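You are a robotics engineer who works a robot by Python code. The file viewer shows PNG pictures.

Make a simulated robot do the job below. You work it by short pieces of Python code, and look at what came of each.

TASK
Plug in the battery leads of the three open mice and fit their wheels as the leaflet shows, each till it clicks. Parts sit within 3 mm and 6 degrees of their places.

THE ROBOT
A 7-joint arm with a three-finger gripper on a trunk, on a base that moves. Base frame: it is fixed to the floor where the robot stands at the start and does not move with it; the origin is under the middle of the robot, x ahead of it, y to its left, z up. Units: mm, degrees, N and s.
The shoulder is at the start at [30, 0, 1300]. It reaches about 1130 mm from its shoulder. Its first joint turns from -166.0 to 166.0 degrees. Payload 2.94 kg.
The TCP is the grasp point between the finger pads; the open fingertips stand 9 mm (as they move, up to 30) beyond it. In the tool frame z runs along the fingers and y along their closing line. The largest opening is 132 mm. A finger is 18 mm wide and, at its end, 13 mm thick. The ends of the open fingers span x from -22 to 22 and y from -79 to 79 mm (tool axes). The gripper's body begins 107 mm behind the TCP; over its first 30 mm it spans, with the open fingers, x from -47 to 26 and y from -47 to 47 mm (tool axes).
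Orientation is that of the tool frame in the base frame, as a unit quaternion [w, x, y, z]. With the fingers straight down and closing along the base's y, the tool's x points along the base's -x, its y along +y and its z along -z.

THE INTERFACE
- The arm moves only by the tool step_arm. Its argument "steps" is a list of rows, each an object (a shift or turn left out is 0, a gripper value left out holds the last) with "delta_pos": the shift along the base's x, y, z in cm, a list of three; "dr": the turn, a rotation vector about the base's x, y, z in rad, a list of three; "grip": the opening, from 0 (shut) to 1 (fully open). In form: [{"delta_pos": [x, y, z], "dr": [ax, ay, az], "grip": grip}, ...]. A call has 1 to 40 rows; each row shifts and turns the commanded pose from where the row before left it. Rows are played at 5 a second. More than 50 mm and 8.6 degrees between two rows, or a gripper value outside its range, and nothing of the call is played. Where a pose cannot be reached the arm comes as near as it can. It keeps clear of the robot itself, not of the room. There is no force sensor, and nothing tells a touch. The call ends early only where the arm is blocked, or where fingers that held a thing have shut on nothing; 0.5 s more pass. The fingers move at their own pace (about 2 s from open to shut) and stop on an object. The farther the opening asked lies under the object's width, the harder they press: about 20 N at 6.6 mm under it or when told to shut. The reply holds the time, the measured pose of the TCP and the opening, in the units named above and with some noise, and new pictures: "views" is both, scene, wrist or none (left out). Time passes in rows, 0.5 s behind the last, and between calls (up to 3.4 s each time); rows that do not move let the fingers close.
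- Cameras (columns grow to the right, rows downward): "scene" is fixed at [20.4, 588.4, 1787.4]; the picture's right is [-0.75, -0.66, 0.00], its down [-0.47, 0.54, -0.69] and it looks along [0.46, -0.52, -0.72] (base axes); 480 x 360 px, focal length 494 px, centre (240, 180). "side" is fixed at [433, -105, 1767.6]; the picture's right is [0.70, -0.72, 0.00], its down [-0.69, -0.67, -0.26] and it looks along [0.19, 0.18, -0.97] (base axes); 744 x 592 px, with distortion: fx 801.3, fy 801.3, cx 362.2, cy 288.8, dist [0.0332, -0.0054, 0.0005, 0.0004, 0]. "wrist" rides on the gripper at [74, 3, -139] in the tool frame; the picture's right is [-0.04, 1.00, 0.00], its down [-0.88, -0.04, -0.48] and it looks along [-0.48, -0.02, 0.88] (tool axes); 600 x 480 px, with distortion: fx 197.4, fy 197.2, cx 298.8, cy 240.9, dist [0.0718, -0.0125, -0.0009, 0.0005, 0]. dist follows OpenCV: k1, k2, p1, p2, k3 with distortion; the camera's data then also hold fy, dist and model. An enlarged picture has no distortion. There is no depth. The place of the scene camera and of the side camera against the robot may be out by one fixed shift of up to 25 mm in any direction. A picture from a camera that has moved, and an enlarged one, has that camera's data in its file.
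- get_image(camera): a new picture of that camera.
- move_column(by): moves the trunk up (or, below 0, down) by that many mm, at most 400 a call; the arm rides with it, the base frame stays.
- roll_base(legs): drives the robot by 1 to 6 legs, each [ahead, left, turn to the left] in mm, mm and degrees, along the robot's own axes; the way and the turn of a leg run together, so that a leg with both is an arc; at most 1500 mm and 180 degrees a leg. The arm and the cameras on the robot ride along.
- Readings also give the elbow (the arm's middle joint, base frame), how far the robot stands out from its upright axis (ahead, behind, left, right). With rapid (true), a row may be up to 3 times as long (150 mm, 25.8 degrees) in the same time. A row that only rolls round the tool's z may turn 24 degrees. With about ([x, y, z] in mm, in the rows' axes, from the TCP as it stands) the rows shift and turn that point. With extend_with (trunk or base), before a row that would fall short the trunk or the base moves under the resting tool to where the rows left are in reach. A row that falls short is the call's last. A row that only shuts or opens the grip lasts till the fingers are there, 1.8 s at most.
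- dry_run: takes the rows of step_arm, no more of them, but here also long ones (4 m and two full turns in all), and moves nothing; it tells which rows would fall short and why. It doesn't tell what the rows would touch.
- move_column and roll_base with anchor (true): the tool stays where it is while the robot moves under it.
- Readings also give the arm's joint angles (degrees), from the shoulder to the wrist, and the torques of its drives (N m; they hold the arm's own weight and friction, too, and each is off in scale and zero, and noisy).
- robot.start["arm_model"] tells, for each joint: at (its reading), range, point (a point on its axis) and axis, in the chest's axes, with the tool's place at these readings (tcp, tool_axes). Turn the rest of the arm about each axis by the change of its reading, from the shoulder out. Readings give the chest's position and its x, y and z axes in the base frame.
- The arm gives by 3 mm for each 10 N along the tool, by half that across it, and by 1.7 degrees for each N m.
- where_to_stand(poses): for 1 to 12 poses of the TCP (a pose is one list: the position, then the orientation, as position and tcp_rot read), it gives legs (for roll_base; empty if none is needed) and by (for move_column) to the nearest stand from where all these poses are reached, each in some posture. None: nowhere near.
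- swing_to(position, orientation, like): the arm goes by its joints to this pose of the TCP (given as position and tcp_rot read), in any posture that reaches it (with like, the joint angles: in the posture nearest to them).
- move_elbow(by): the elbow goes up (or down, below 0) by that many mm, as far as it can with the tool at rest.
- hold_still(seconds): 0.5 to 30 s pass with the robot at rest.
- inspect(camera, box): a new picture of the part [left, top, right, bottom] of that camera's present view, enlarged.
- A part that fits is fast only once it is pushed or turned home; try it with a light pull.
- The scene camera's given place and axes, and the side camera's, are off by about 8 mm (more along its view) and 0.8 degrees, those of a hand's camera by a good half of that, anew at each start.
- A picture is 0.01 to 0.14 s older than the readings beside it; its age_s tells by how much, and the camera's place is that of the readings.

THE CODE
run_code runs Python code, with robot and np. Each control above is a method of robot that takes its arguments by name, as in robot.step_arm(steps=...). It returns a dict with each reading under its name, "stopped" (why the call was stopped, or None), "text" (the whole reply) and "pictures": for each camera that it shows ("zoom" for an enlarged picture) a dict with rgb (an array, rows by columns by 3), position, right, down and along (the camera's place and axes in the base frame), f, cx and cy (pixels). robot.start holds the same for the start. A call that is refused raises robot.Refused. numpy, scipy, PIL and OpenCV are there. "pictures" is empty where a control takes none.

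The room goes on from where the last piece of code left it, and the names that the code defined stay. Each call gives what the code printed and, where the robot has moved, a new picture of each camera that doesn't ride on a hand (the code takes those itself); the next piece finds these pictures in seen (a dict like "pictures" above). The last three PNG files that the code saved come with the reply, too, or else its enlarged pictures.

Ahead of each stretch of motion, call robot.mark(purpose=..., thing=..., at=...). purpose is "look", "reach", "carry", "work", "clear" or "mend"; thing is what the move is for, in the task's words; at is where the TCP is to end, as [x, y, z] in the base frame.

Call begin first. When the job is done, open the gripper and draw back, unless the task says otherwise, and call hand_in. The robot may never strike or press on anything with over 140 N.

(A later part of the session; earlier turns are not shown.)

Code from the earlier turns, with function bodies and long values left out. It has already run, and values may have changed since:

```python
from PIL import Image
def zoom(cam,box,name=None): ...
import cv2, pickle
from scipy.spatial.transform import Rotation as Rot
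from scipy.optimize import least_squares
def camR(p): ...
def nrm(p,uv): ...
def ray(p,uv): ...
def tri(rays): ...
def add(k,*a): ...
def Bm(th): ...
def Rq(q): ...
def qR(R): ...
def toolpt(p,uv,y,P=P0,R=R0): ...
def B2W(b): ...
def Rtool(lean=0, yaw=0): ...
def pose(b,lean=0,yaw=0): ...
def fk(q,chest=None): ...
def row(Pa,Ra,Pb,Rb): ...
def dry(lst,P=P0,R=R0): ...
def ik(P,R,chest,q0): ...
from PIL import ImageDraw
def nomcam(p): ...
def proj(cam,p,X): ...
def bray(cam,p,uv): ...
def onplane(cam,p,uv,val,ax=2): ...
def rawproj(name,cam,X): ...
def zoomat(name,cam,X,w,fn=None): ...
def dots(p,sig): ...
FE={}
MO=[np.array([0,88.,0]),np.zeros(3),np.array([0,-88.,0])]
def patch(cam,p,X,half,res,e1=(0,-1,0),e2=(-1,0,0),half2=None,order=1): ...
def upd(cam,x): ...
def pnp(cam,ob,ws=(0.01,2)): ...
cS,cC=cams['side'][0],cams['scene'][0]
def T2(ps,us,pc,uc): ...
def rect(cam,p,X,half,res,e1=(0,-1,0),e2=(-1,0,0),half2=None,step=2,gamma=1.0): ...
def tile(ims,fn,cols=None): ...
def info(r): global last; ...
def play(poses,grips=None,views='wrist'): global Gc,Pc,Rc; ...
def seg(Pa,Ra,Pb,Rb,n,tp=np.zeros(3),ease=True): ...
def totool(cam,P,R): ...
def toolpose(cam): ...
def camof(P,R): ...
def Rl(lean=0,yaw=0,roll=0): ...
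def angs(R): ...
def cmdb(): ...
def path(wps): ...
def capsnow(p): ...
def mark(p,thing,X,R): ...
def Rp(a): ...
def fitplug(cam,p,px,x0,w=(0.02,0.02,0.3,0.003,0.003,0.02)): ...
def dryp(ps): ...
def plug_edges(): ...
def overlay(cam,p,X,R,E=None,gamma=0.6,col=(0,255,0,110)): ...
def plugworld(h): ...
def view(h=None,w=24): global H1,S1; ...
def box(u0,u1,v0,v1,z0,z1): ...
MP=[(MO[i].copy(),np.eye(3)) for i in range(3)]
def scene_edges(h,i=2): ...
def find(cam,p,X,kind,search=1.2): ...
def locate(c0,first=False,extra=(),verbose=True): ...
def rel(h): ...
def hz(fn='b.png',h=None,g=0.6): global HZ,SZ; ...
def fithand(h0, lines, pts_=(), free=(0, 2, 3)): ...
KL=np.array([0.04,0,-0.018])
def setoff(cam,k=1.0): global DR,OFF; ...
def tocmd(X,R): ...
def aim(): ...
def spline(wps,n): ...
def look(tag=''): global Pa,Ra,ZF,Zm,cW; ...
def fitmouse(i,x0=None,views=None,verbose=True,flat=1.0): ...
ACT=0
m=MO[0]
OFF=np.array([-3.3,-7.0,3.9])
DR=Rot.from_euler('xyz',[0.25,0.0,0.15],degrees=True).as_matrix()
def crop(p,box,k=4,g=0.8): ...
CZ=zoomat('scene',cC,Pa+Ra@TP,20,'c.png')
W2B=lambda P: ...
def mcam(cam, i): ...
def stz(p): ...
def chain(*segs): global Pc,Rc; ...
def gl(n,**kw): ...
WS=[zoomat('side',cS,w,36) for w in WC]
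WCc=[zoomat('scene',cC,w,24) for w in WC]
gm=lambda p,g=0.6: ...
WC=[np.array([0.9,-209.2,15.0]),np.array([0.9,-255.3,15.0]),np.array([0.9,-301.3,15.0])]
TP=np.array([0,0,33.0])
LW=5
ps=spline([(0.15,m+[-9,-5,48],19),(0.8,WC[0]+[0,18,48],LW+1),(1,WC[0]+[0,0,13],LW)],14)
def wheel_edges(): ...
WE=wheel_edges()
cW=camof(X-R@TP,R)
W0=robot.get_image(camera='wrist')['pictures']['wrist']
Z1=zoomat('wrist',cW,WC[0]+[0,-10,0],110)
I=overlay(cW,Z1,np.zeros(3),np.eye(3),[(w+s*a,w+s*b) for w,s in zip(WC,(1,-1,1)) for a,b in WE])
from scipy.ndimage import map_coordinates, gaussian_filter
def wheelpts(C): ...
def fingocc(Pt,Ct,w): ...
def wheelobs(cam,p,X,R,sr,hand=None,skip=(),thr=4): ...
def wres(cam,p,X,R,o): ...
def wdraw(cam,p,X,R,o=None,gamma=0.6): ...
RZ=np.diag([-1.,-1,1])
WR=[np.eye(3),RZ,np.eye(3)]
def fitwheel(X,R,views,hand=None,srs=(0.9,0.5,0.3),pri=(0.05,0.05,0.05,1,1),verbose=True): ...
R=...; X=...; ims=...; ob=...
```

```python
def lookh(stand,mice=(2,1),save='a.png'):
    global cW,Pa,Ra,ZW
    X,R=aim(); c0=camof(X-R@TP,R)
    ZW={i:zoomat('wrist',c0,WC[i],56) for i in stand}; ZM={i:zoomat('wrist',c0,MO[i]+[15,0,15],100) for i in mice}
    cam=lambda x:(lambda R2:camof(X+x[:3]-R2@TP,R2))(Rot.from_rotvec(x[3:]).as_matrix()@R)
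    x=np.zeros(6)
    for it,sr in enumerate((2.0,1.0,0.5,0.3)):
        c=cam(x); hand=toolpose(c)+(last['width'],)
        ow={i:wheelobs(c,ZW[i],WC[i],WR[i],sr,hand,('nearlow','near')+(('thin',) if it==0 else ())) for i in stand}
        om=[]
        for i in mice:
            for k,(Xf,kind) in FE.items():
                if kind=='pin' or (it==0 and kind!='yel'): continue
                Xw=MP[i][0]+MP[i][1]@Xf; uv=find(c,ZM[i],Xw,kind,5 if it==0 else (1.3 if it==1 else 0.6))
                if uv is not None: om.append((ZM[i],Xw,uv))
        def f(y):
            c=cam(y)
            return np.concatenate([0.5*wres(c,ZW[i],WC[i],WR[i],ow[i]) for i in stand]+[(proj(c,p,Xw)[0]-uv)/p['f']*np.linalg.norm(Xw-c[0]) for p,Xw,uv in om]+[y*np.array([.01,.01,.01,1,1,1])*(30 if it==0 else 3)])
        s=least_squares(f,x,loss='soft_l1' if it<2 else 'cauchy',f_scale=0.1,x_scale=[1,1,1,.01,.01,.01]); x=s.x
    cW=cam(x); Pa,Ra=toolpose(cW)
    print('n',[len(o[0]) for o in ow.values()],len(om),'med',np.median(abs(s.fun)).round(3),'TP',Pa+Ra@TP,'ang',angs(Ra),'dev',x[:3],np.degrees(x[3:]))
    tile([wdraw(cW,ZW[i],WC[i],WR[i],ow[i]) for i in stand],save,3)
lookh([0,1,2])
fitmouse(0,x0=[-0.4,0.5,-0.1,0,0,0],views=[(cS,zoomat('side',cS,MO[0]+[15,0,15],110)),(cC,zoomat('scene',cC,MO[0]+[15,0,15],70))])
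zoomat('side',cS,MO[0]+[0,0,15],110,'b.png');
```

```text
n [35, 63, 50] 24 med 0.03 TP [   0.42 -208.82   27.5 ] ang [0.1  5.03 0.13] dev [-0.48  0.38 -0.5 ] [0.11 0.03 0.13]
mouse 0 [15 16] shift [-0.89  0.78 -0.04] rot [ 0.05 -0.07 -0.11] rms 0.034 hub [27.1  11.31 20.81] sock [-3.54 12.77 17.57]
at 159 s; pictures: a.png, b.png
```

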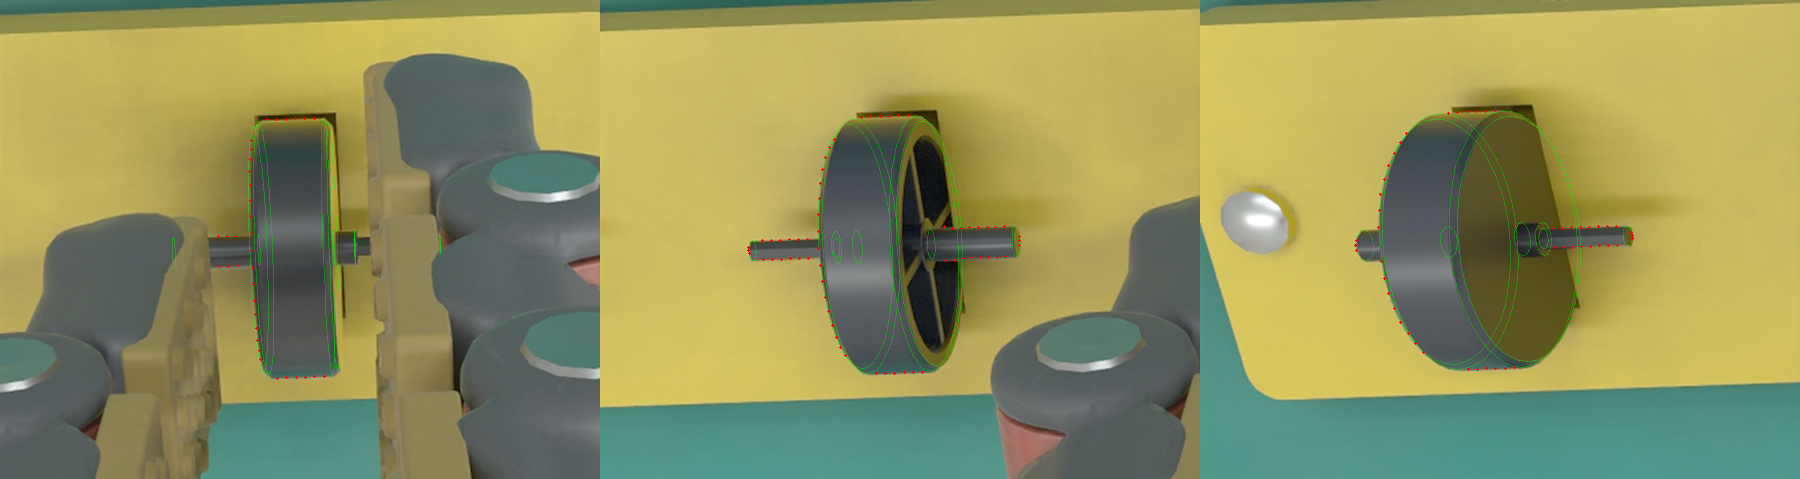

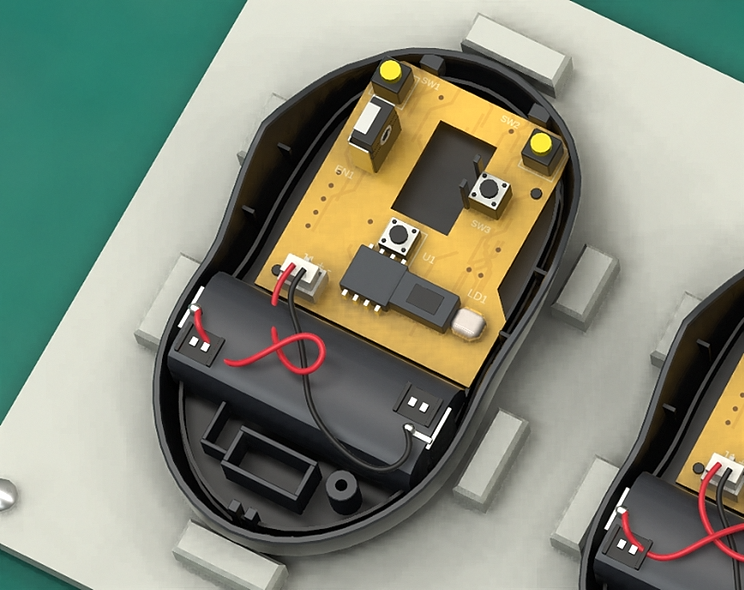

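```python
OFFM=OFF.copy(); DRM=DR.copy()
setoff(cW)
ps=chain([(WC[0]+[0,0,-0.1],Rl(LW),5)],1)
play(ps,gl(len(ps),r5=0.5),views='none')
lookh([1,2])
def inhand(X,R,side=False,fn='b.png',srs=(0.9,0.5,0.3)):
    global WZ,CZ,SZ,WH
    WZ=zoomat('wrist',cW,X,44); CZ=zoomat('scene',cC,X,24)
    vs=[(cW,WZ,('near','nearlow')),(cC,CZ,())]
    if side: SZ=zoomat('side',cS,X,36); vs.append((cS,SZ,('nearlow',)))
    X,R,ob=fitwheel(X,R,vs,(Pa,Ra,last['width']),srs)
    WH=(Ra.T@(X-Pa),Ra.T@R); print('in hand',WH[0],'axis',WH[1][:,1]*100)
    tile([wdraw(v[0],v[1],X,R,o) for v,o in zip(vs,ob)],fn,3)
    return X,R
X,R=inhand(WC[0],WR[0])
```

```text
off [-4.07 -7.04  4.21] [0.25 0.2  0.12]
t 161.2 stop None pos [708.0, -71.6, 846.2] cmd [707.7 -71.1 843.6] w 6.9 dR [-0.01  0.33  0.17] q [5.3, 42.6, 21.2, 70.3, -2.6, 50.2, -20.5] tq [-3.67, -36.11, -25.16, -12.5, 0.29, -0.03, -0.02]
n [63, 51] 24 med 0.034 TP [   1.44 -209.     15.38] ang [0.08 5.08 0.13] dev [0.53 0.3  0.55] [0.09 0.08 0.13]
wheel [   0.76 -209.19   15.43] axis [-0.46 99.99 -1.15] n [16, 8] med [np.float64(0.027), np.float64(0.014)]
in hand [ 0.68 -0.18 33.01] axis [ 0.12 99.99  1.32]
at 161 s; pictures: scene, side, a.png, b.png
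```

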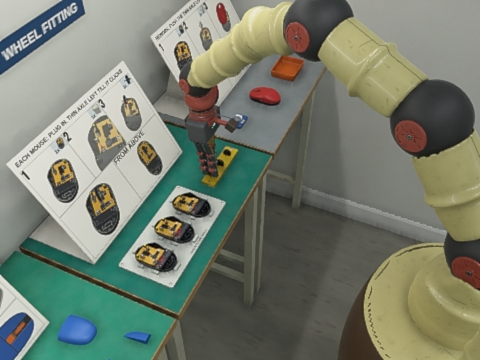

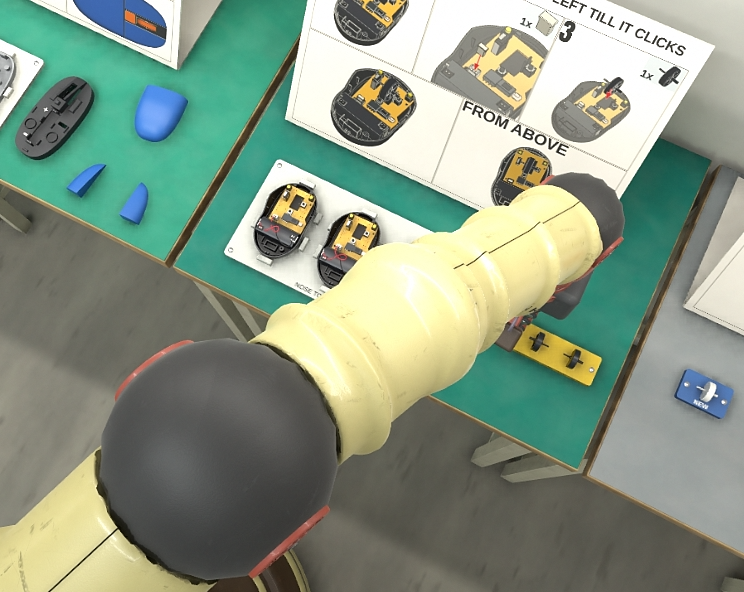

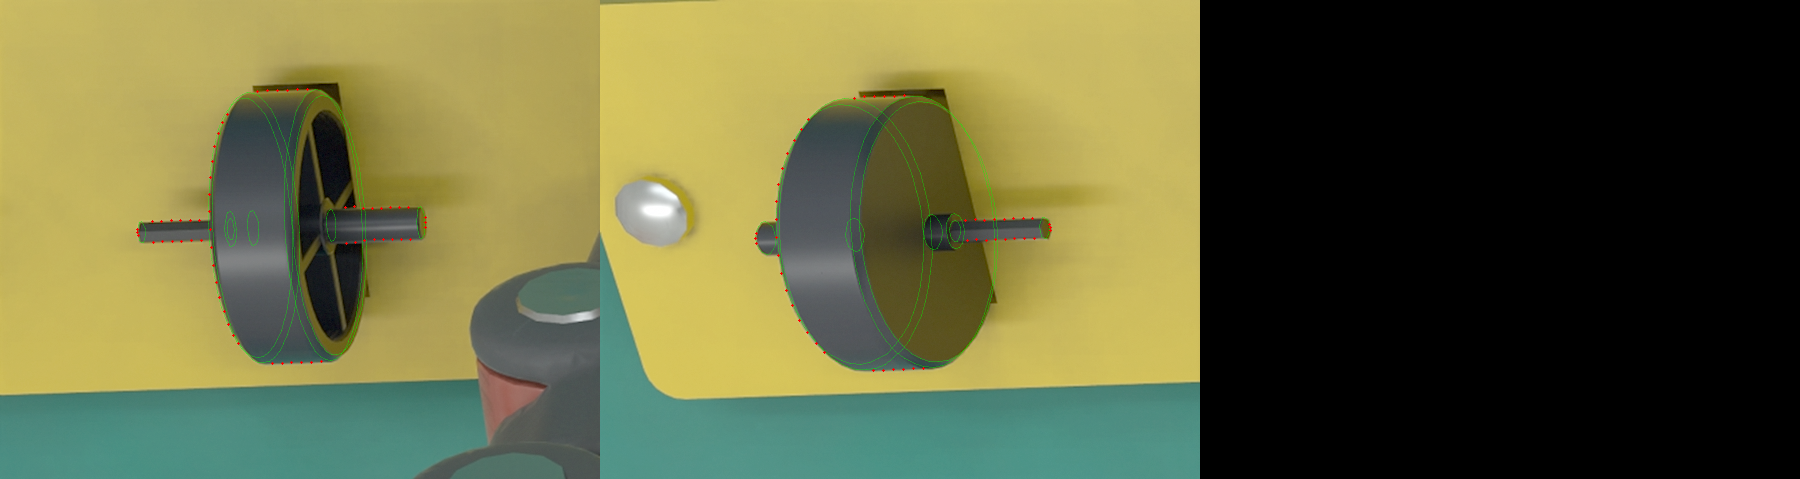

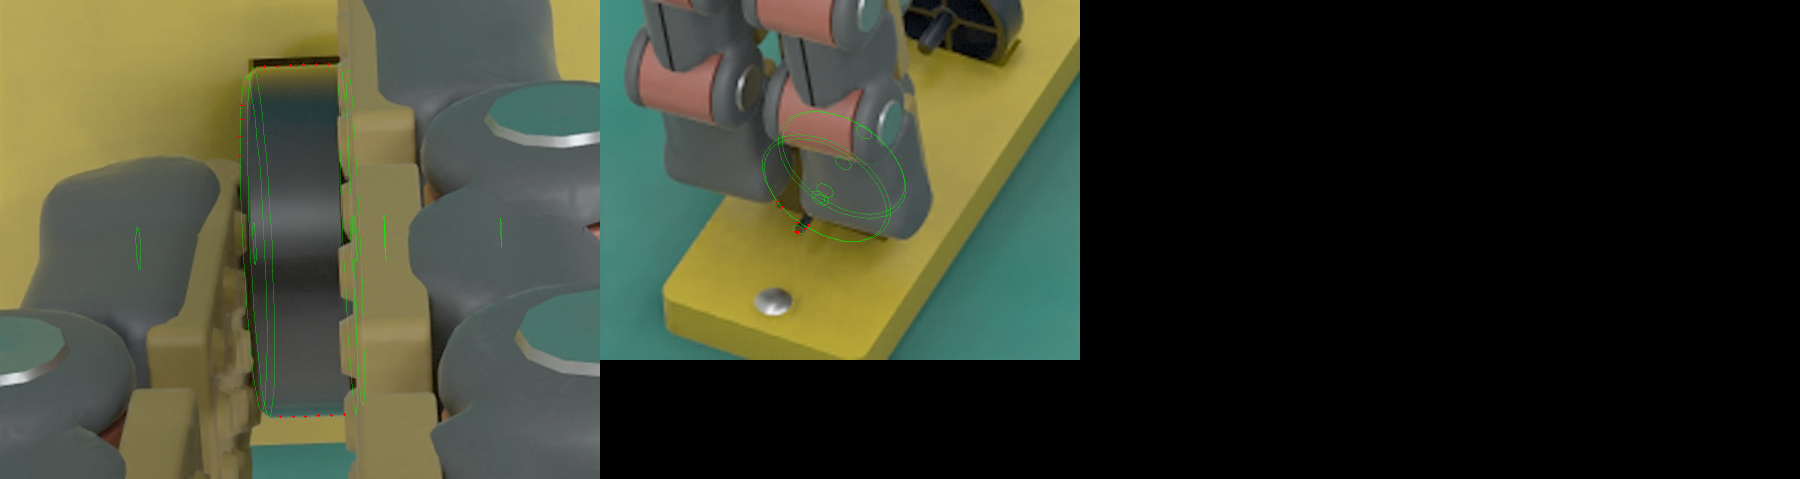

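```python
OFFH=OFF.copy(); DRH=DR.copy()
X0,_=aim(); OFF=OFFM.copy(); DR=DRM.copy(); X0,_=aim()
def wtarget(p,lean=None,yaw=0):
    # TP (bench) that puts the held wheel's centre at p (mouse frame)
    Pm,Rm=MP[ACT]; R=Rl(LW if lean is None else lean,yaw); return Pm+Rm@np.array(p,float)-R@(WH[0]-TP)
X=wtarget([28.1,-3.3,29.5])
mark('carry','wheel of the left mouse',wtarget([28.1,-3.3,20.8]),Rl(LW))
ps=spline([(0.10,X0+[0,0,10],LW),(0.24,X0+[2,14,34],LW),(0.82,X+[-1,-12,21],LW),(1,X,LW)],18)
play(ps,views='none')
look('W'); setoff(cW); fitmouse(0)
def wrel(X,R):
    Pm,Rm=MP[ACT]; g=lambda y: Rm.T@(X+R@np.array(y)-Pm)
    print('in mouse: centre',g([0,0,0]),'thin tip',g([0,13.5,0]),'thick tip',g([0,-11.5,0]))
X,R=inhand(Pa+Ra@WH[0],Ra@WH[1],side=True); wrel(X,R)
```

```text
t 165.2 stop None pos [645.6, 218.4, 860.2] cmd [646.7 219.  857.7] w 6.9 dR [0.04 0.07 0.03] q [-19.4, 37.6, 23.4, 74.9, 0.3, 48.7, 2.1] tq [-4.05, -34.1, -24.63, -11.26, 0.48, -0.05, -0.05]
W n 24 tip [28.06 -1.75 29.04] ang [0.28 5.05 0.19] dev [ 0.22  0.67 -0.4 ] dang [0.28 0.05 0.19] caps [ 13.65   0.65   0.62 -15.95  -1.25   0.83]
off [-3.38 -6.76  4.31] [0.43 0.22 0.18]
mouse 0 [ 9 13  9] shift [-0.84  0.71 -0.08] rot [ 0.05 -0.04 -0.2 ] rms 0.085 hub [27.18 11.19 20.75] sock [-3.46 12.7  17.53]
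wheel [27.34 86.22 29.19] axis [-0.75 99.97  2.19] n [16, 0, 20] med [np.float64(0.029), None, np.float64(0.108)]
in hand [ 0.73 -0.03 32.91] axis [ 0.56 99.99 -1.64]
in mouse: centre [28.21 -2.36 29.26] thin tip [28.07 11.13 29.54] thick tip [ 28.34 -13.86  29.01]
at 165 s; pictures: scene, side
```

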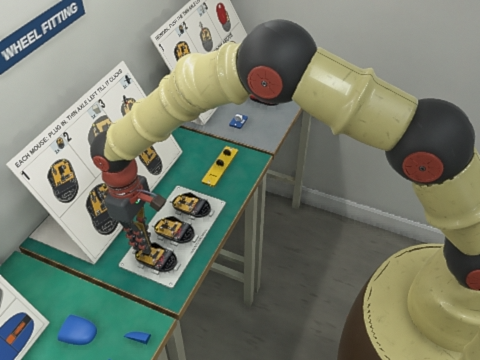

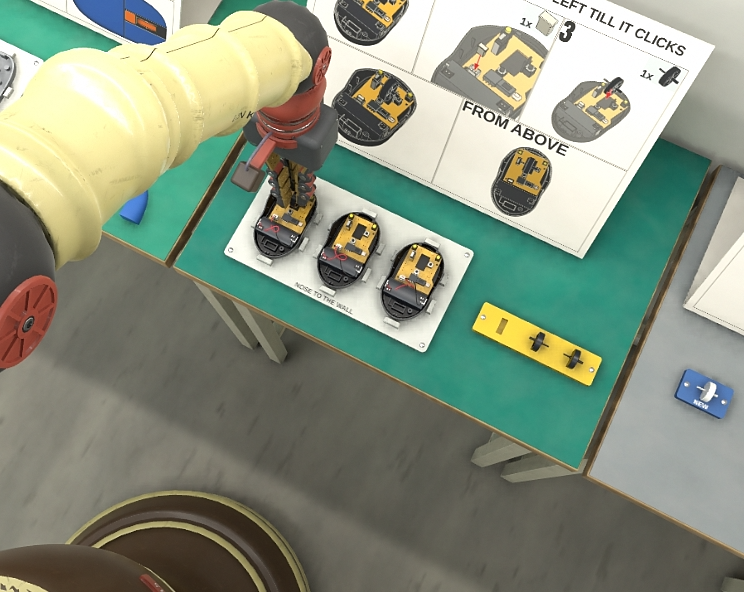

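```python
def hcat(ims,fn):
    W=sum(i.width for i in ims); H=max(i.height for i in ims); I=Image.new('RGB',(W,H)); x=0
    for i in ims: I.paste(i,(x,0)); x+=i.width
    I.save(fn)
hcat([wdraw(c,p,X,R) for c,p in ((cW,WZ),(cC,CZ),(cS,SZ))],'a.png')
hcat([gm(p) for c,p in ((cW,WZ),(cC,CZ),(cS,SZ))],'b.png')
```

```text
at 165 s; pictures: a.png, b.png
```

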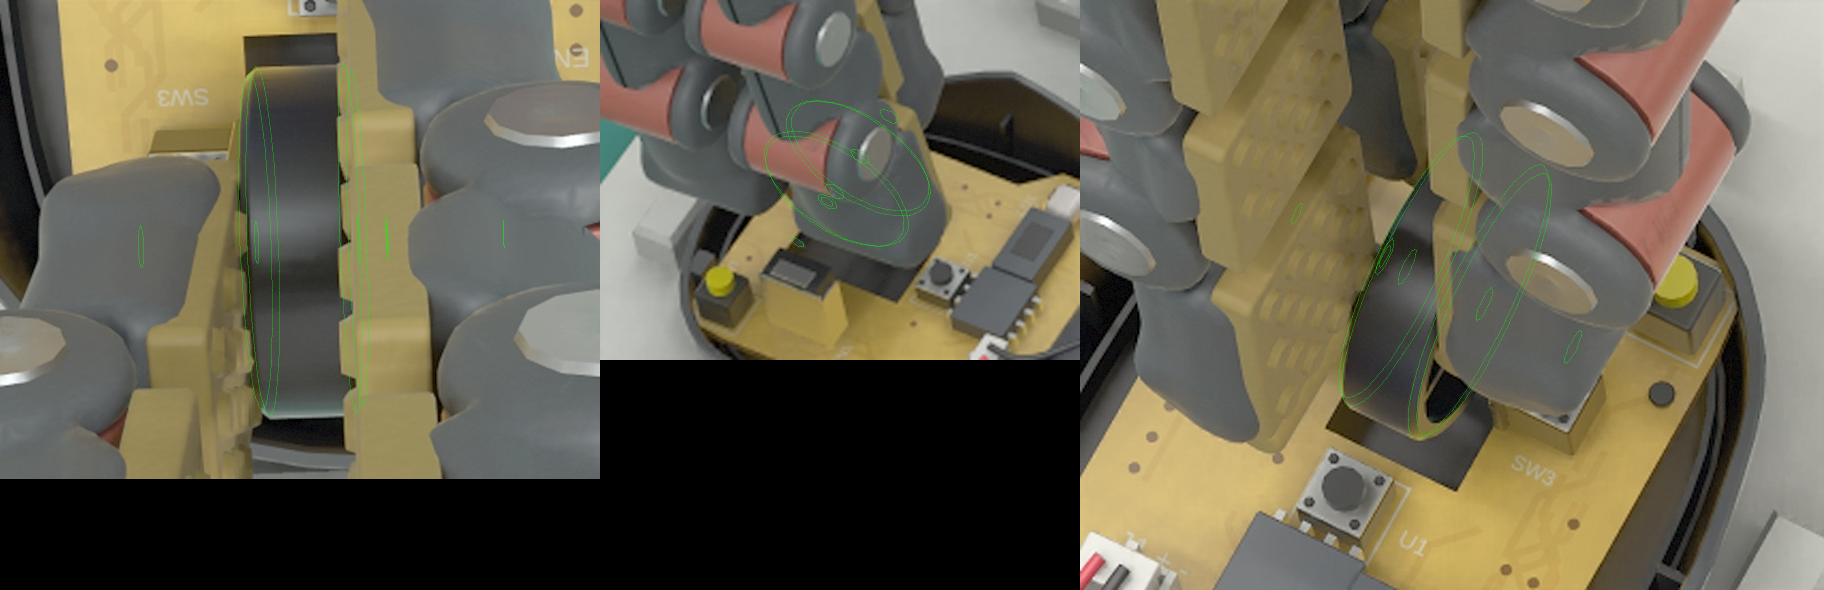

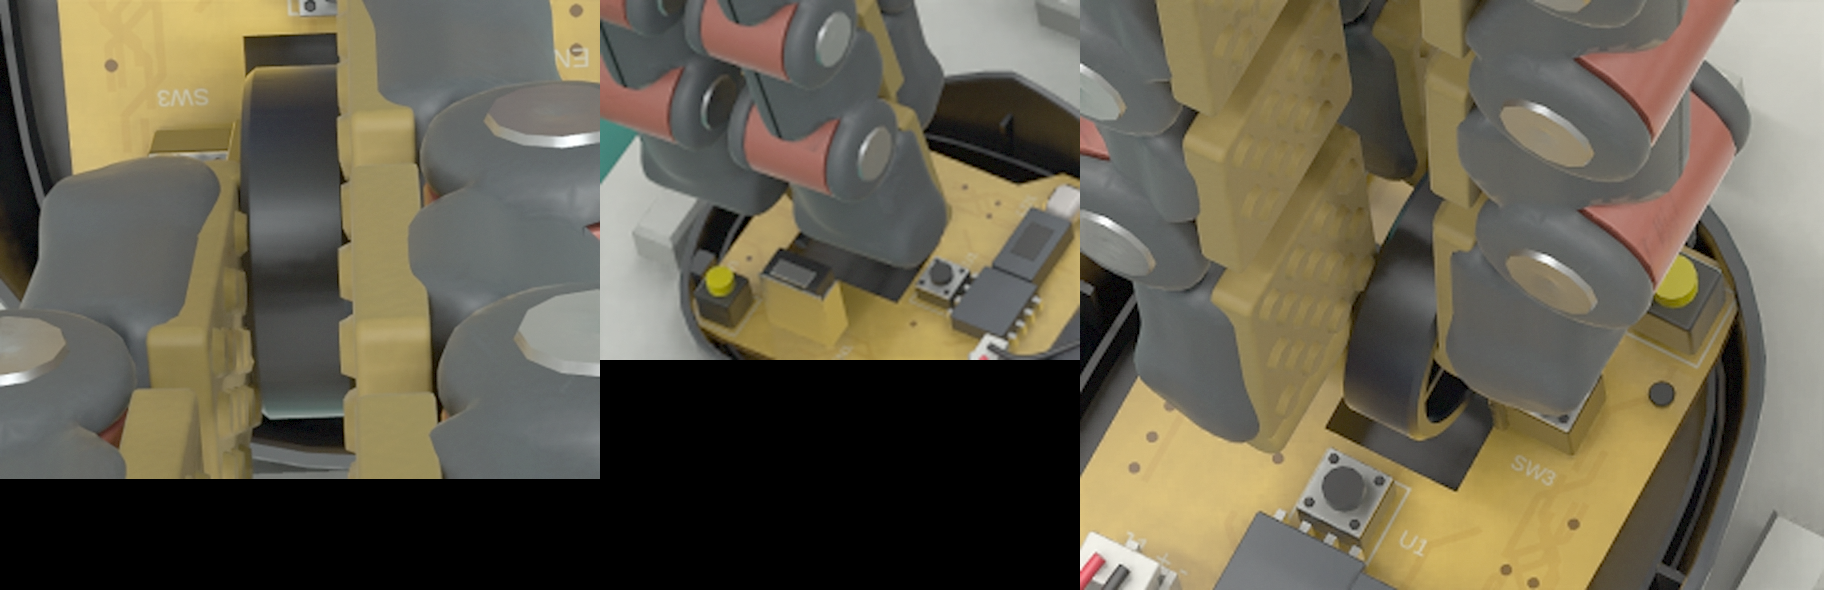

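```python
def avgz(name,cam,X,w,n=4):
    ps=[zoomat(name,cam,X,w) for _ in range(n)]; q=dict(ps[0]); q['rgb']=np.mean([p['rgb'] for p in ps],0).astype(np.float32); return q
def lev(p,lo,hi):
    q=dict(p); q['rgb']=np.clip((p['rgb'].astype(float)-lo)/(hi-lo)*255,0,255).astype(np.uint8); return q
tipw=X+R@[0,13.5,0]
C4=avgz('scene',cC,tipw,12)
def ecrop(cam,p,Xc,h,k,XR=None):
    c=proj(cam,p,Xc)[0]; l,t=int(c[0]-h),int(c[1]-h)
    q=dict(p); q['rgb']=cv2.resize(np.ascontiguousarray(p['rgb'][t:t+2*h,l:l+2*h]),None,fx=k,fy=k,interpolation=cv2.INTER_CUBIC); q['f']=p['f']*k; q['cx']=(p['cx']-l+.5)*k-.5; q['cy']=(p['cy']-t+.5)*k-.5
    return wdraw(cam,q,*XR,gamma=1.0) if XR else Image.fromarray(q['rgb'])
hcat([ecrop(cC,lev(C4,0,70),tipw,30,10),ecrop(cC,lev(C4,0,70),tipw,30,10,(X,R)),rect(mcam(cC,0),lev(C4,0,70),[28,10,29.2],5,0.0167,step=1)],'a.png')
hcat([rect(mcam(cW,0),WZ,[28,-2.4,29.2],7,0.03,half2=15,step=1,gamma=0.6),rect(mcam(cS,0),SZ,[28,-2.4,29.2],7,0.03,half2=15,step=1,gamma=0.6),ecrop(cS,lev(SZ,0,160),X+[-8,0,0],100,4,(X,R))],'b.png')
print(mcam(cC,0)[0],mcam(cS,0)[0],mcam(cW,0)[0])
```

```text
[-456.2   530.4   965.03] [-259.48 -244.24  961.31] [-34.35   6.9  203.98]
at 165 s; pictures: a.png, b.png
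```

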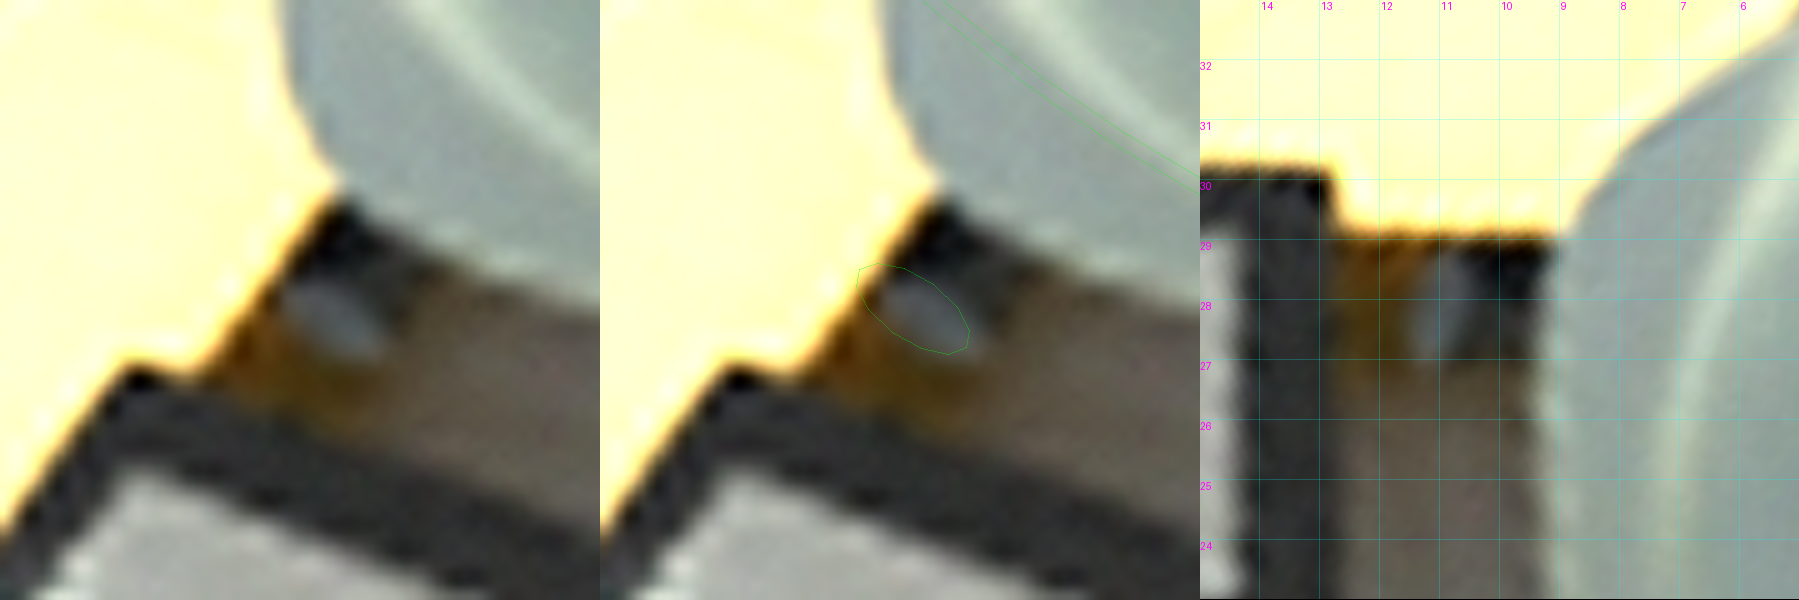

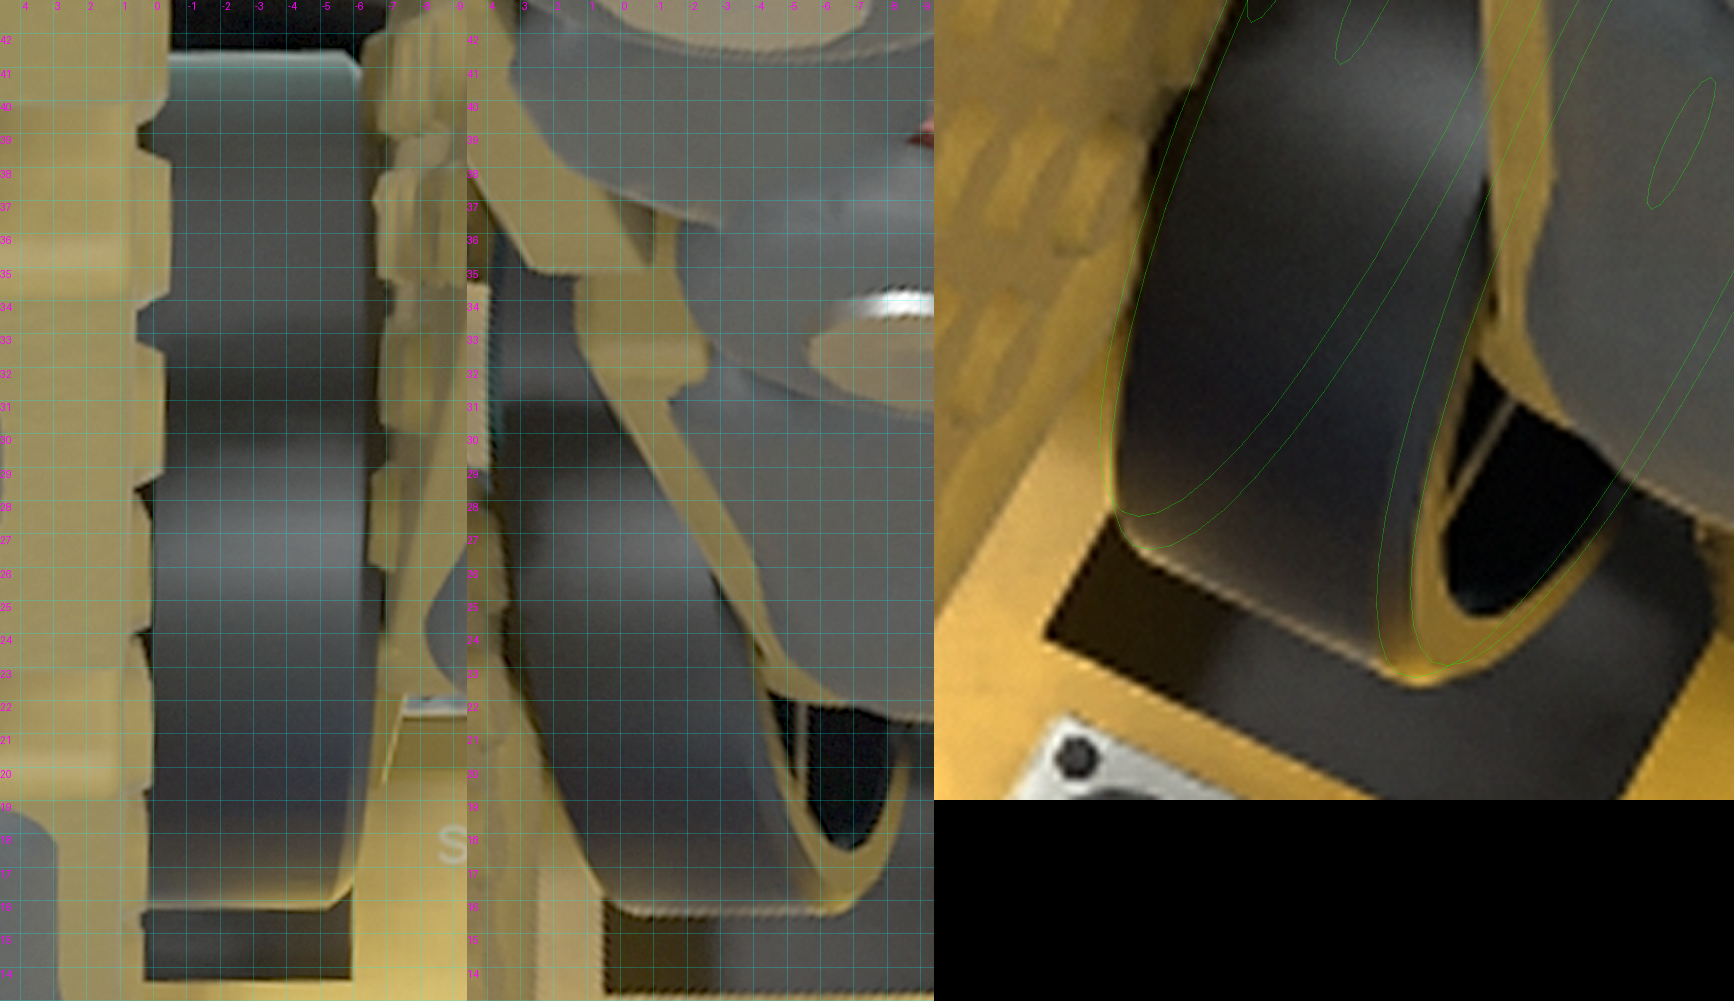

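```python
WH=(np.array([0.85,-0.09,32.9]),Rot.from_rotvec([0,0,-0.004]).as_matrix()@Rl(LW).T)
def wlook(fn='a.png',flat=1.0):
    global WZ,CZ,SZ,XW,RW
    look('W'); fitmouse(ACT,flat=flat); XW,RW=Pa+Ra@WH[0],Ra@WH[1]; wrel(XW,RW)
    WZ=zoomat('wrist',cW,XW,44); CZ=zoomat('scene',cC,XW,24); SZ=zoomat('side',cS,XW,36)
    hcat([wdraw(c,p,XW,RW) for c,p in ((cW,WZ),(cC,CZ),(cS,SZ))],fn)
    Pm,Rm=MP[ACT]; g=Rm.T@(XW-Pm)
    hcat([rect(mcam(cW,ACT),WZ,[28,g[1],g[2]],7,0.033,half2=15,step=1,gamma=0.6),rect(mcam(cS,ACT),SZ,[28,g[1],g[2]],10,0.033,half2=15,step=1,gamma=0.6),rect(mcam(cC,ACT),lev(avgz('scene',cC,XW+[0,10,0],12,3),0,110),[28,12,g[2]],8,0.033,half2=15,step=1,gamma=0.8)],'b.png')
wrel(Pa+Ra@WH[0],Ra@WH[1])
ps=chain([(wtarget([28.1,-3.3,27.0]),Rl(LW),3)])
play(ps,views='none'); wlook()
```

```text
in mouse: centre [28.09 -2.43 29.28] thin tip [27.95 11.07 29.34] thick tip [ 28.22 -13.93  29.23]
t 166.0 stop None pos [645.1, 217.8, 857.3] cmd [646.9 218.3 855.4] w 6.9 dR [ 0.01 -0.08  0.36] q [-19.6, 37.6, 23.6, 75.0, -0.4, 48.3, 2.8] tq [-4.35, -33.56, -25.39, -12.18, 0.41, 0.1, -0.11]
W n 24 tip [27.59 -2.09 27.36] ang [-0.22  4.82  0.22] dev [-0.47  0.53  0.6 ] dang [-0.22 -0.18  0.22] caps [ 13.6    0.6    0.64 -15.95  -1.3    0.83]
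mouse 0 [ 8 13  9] shift [-0.87  0.73 -0.04] rot [ 0.03 -0.01 -0.17] rms 0.046 hub [27.16 11.23 20.77] sock [-3.49 12.73 17.56]
in mouse: centre [27.64 -2.81 27.57] thin tip [27.49 10.69 27.52] thick tip [ 27.76 -14.31  27.61]
at 166 s; pictures: scene, side, a.png, b.png
```

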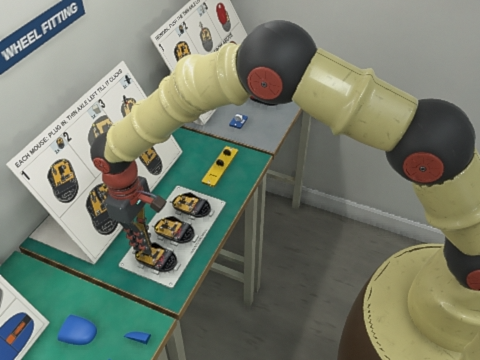

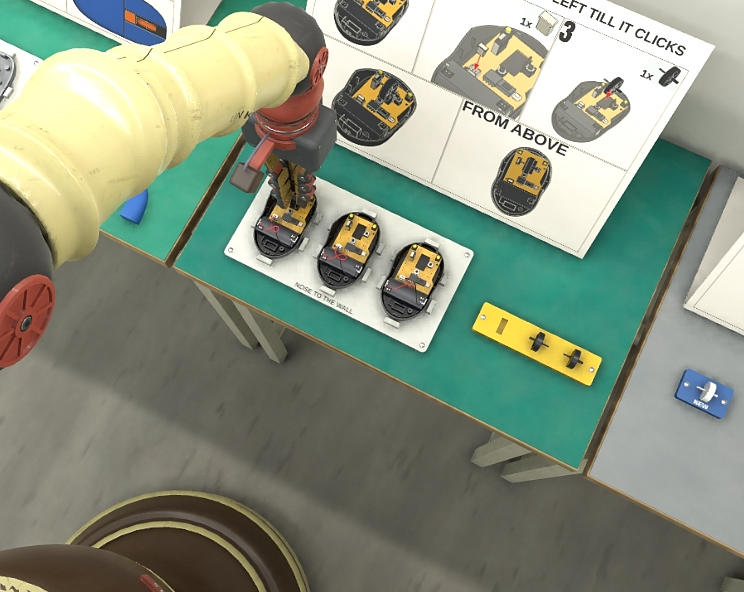

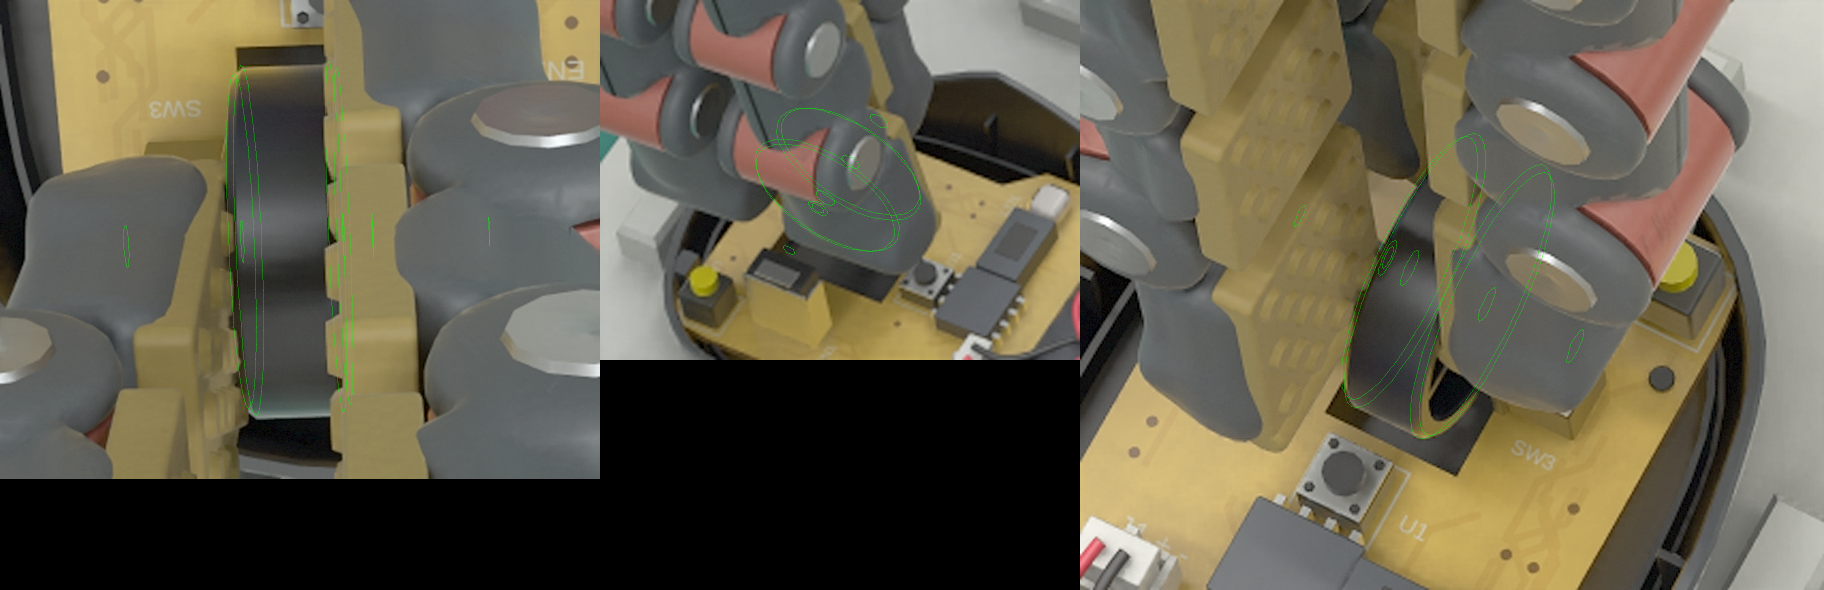

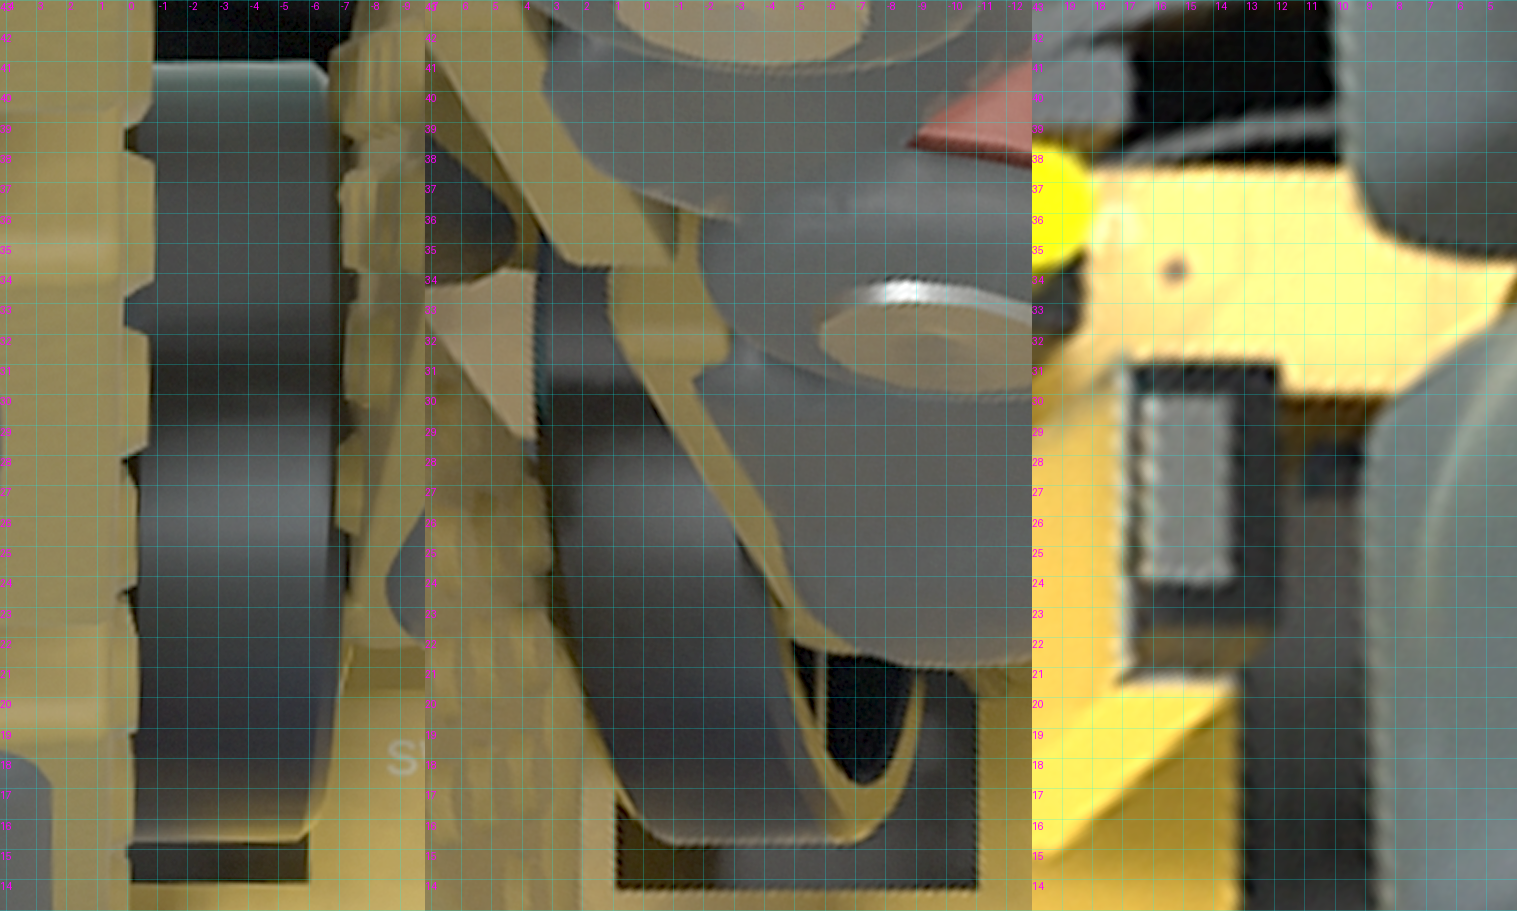

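```python
setoff(cW)
ps=chain([(wtarget([28.0,-3.35,26.4]),Rl(LW),3)])
play(ps,views='none'); wlook()
```

```text
off [-3.85 -6.23  4.9 ] [0.23 0.04 0.41]
t 167.1 stop None pos [647.3, 218.4, 856.9] cmd [647.5 217.8 854.3] w 6.9 dR [-0.19 -0.09 -0.  ] q [-19.5, 38.9, 21.5, 76.0, -0.3, 48.3, 3.2] tq [-3.77, -34.08, -25.39, -12.15, 0.47, -0.12, 0.01]
W n 24 tip [29.28 -2.72 26.65] ang [-0.18  4.97 -0.3 ] dev [ 1.33 -0.09  0.46] dang [-0.18 -0.03 -0.3 ] caps [ 16.1   -1.2    0.66 -15.95  -1.3    0.83]
mouse 0 [ 8 13  8] shift [-0.85  0.63 -0.07] rot [ 0.   -0.04 -0.29] rms 0.04 hub [27.19 11.09 20.76] sock [-3.45 12.64 17.53]
in mouse: centre [29.32 -3.29 26.87] thin tip [29.27 10.21 26.82] thick tip [ 29.36 -14.79  26.9 ]
at 167 s; pictures: scene, side, a.png, b.png
```

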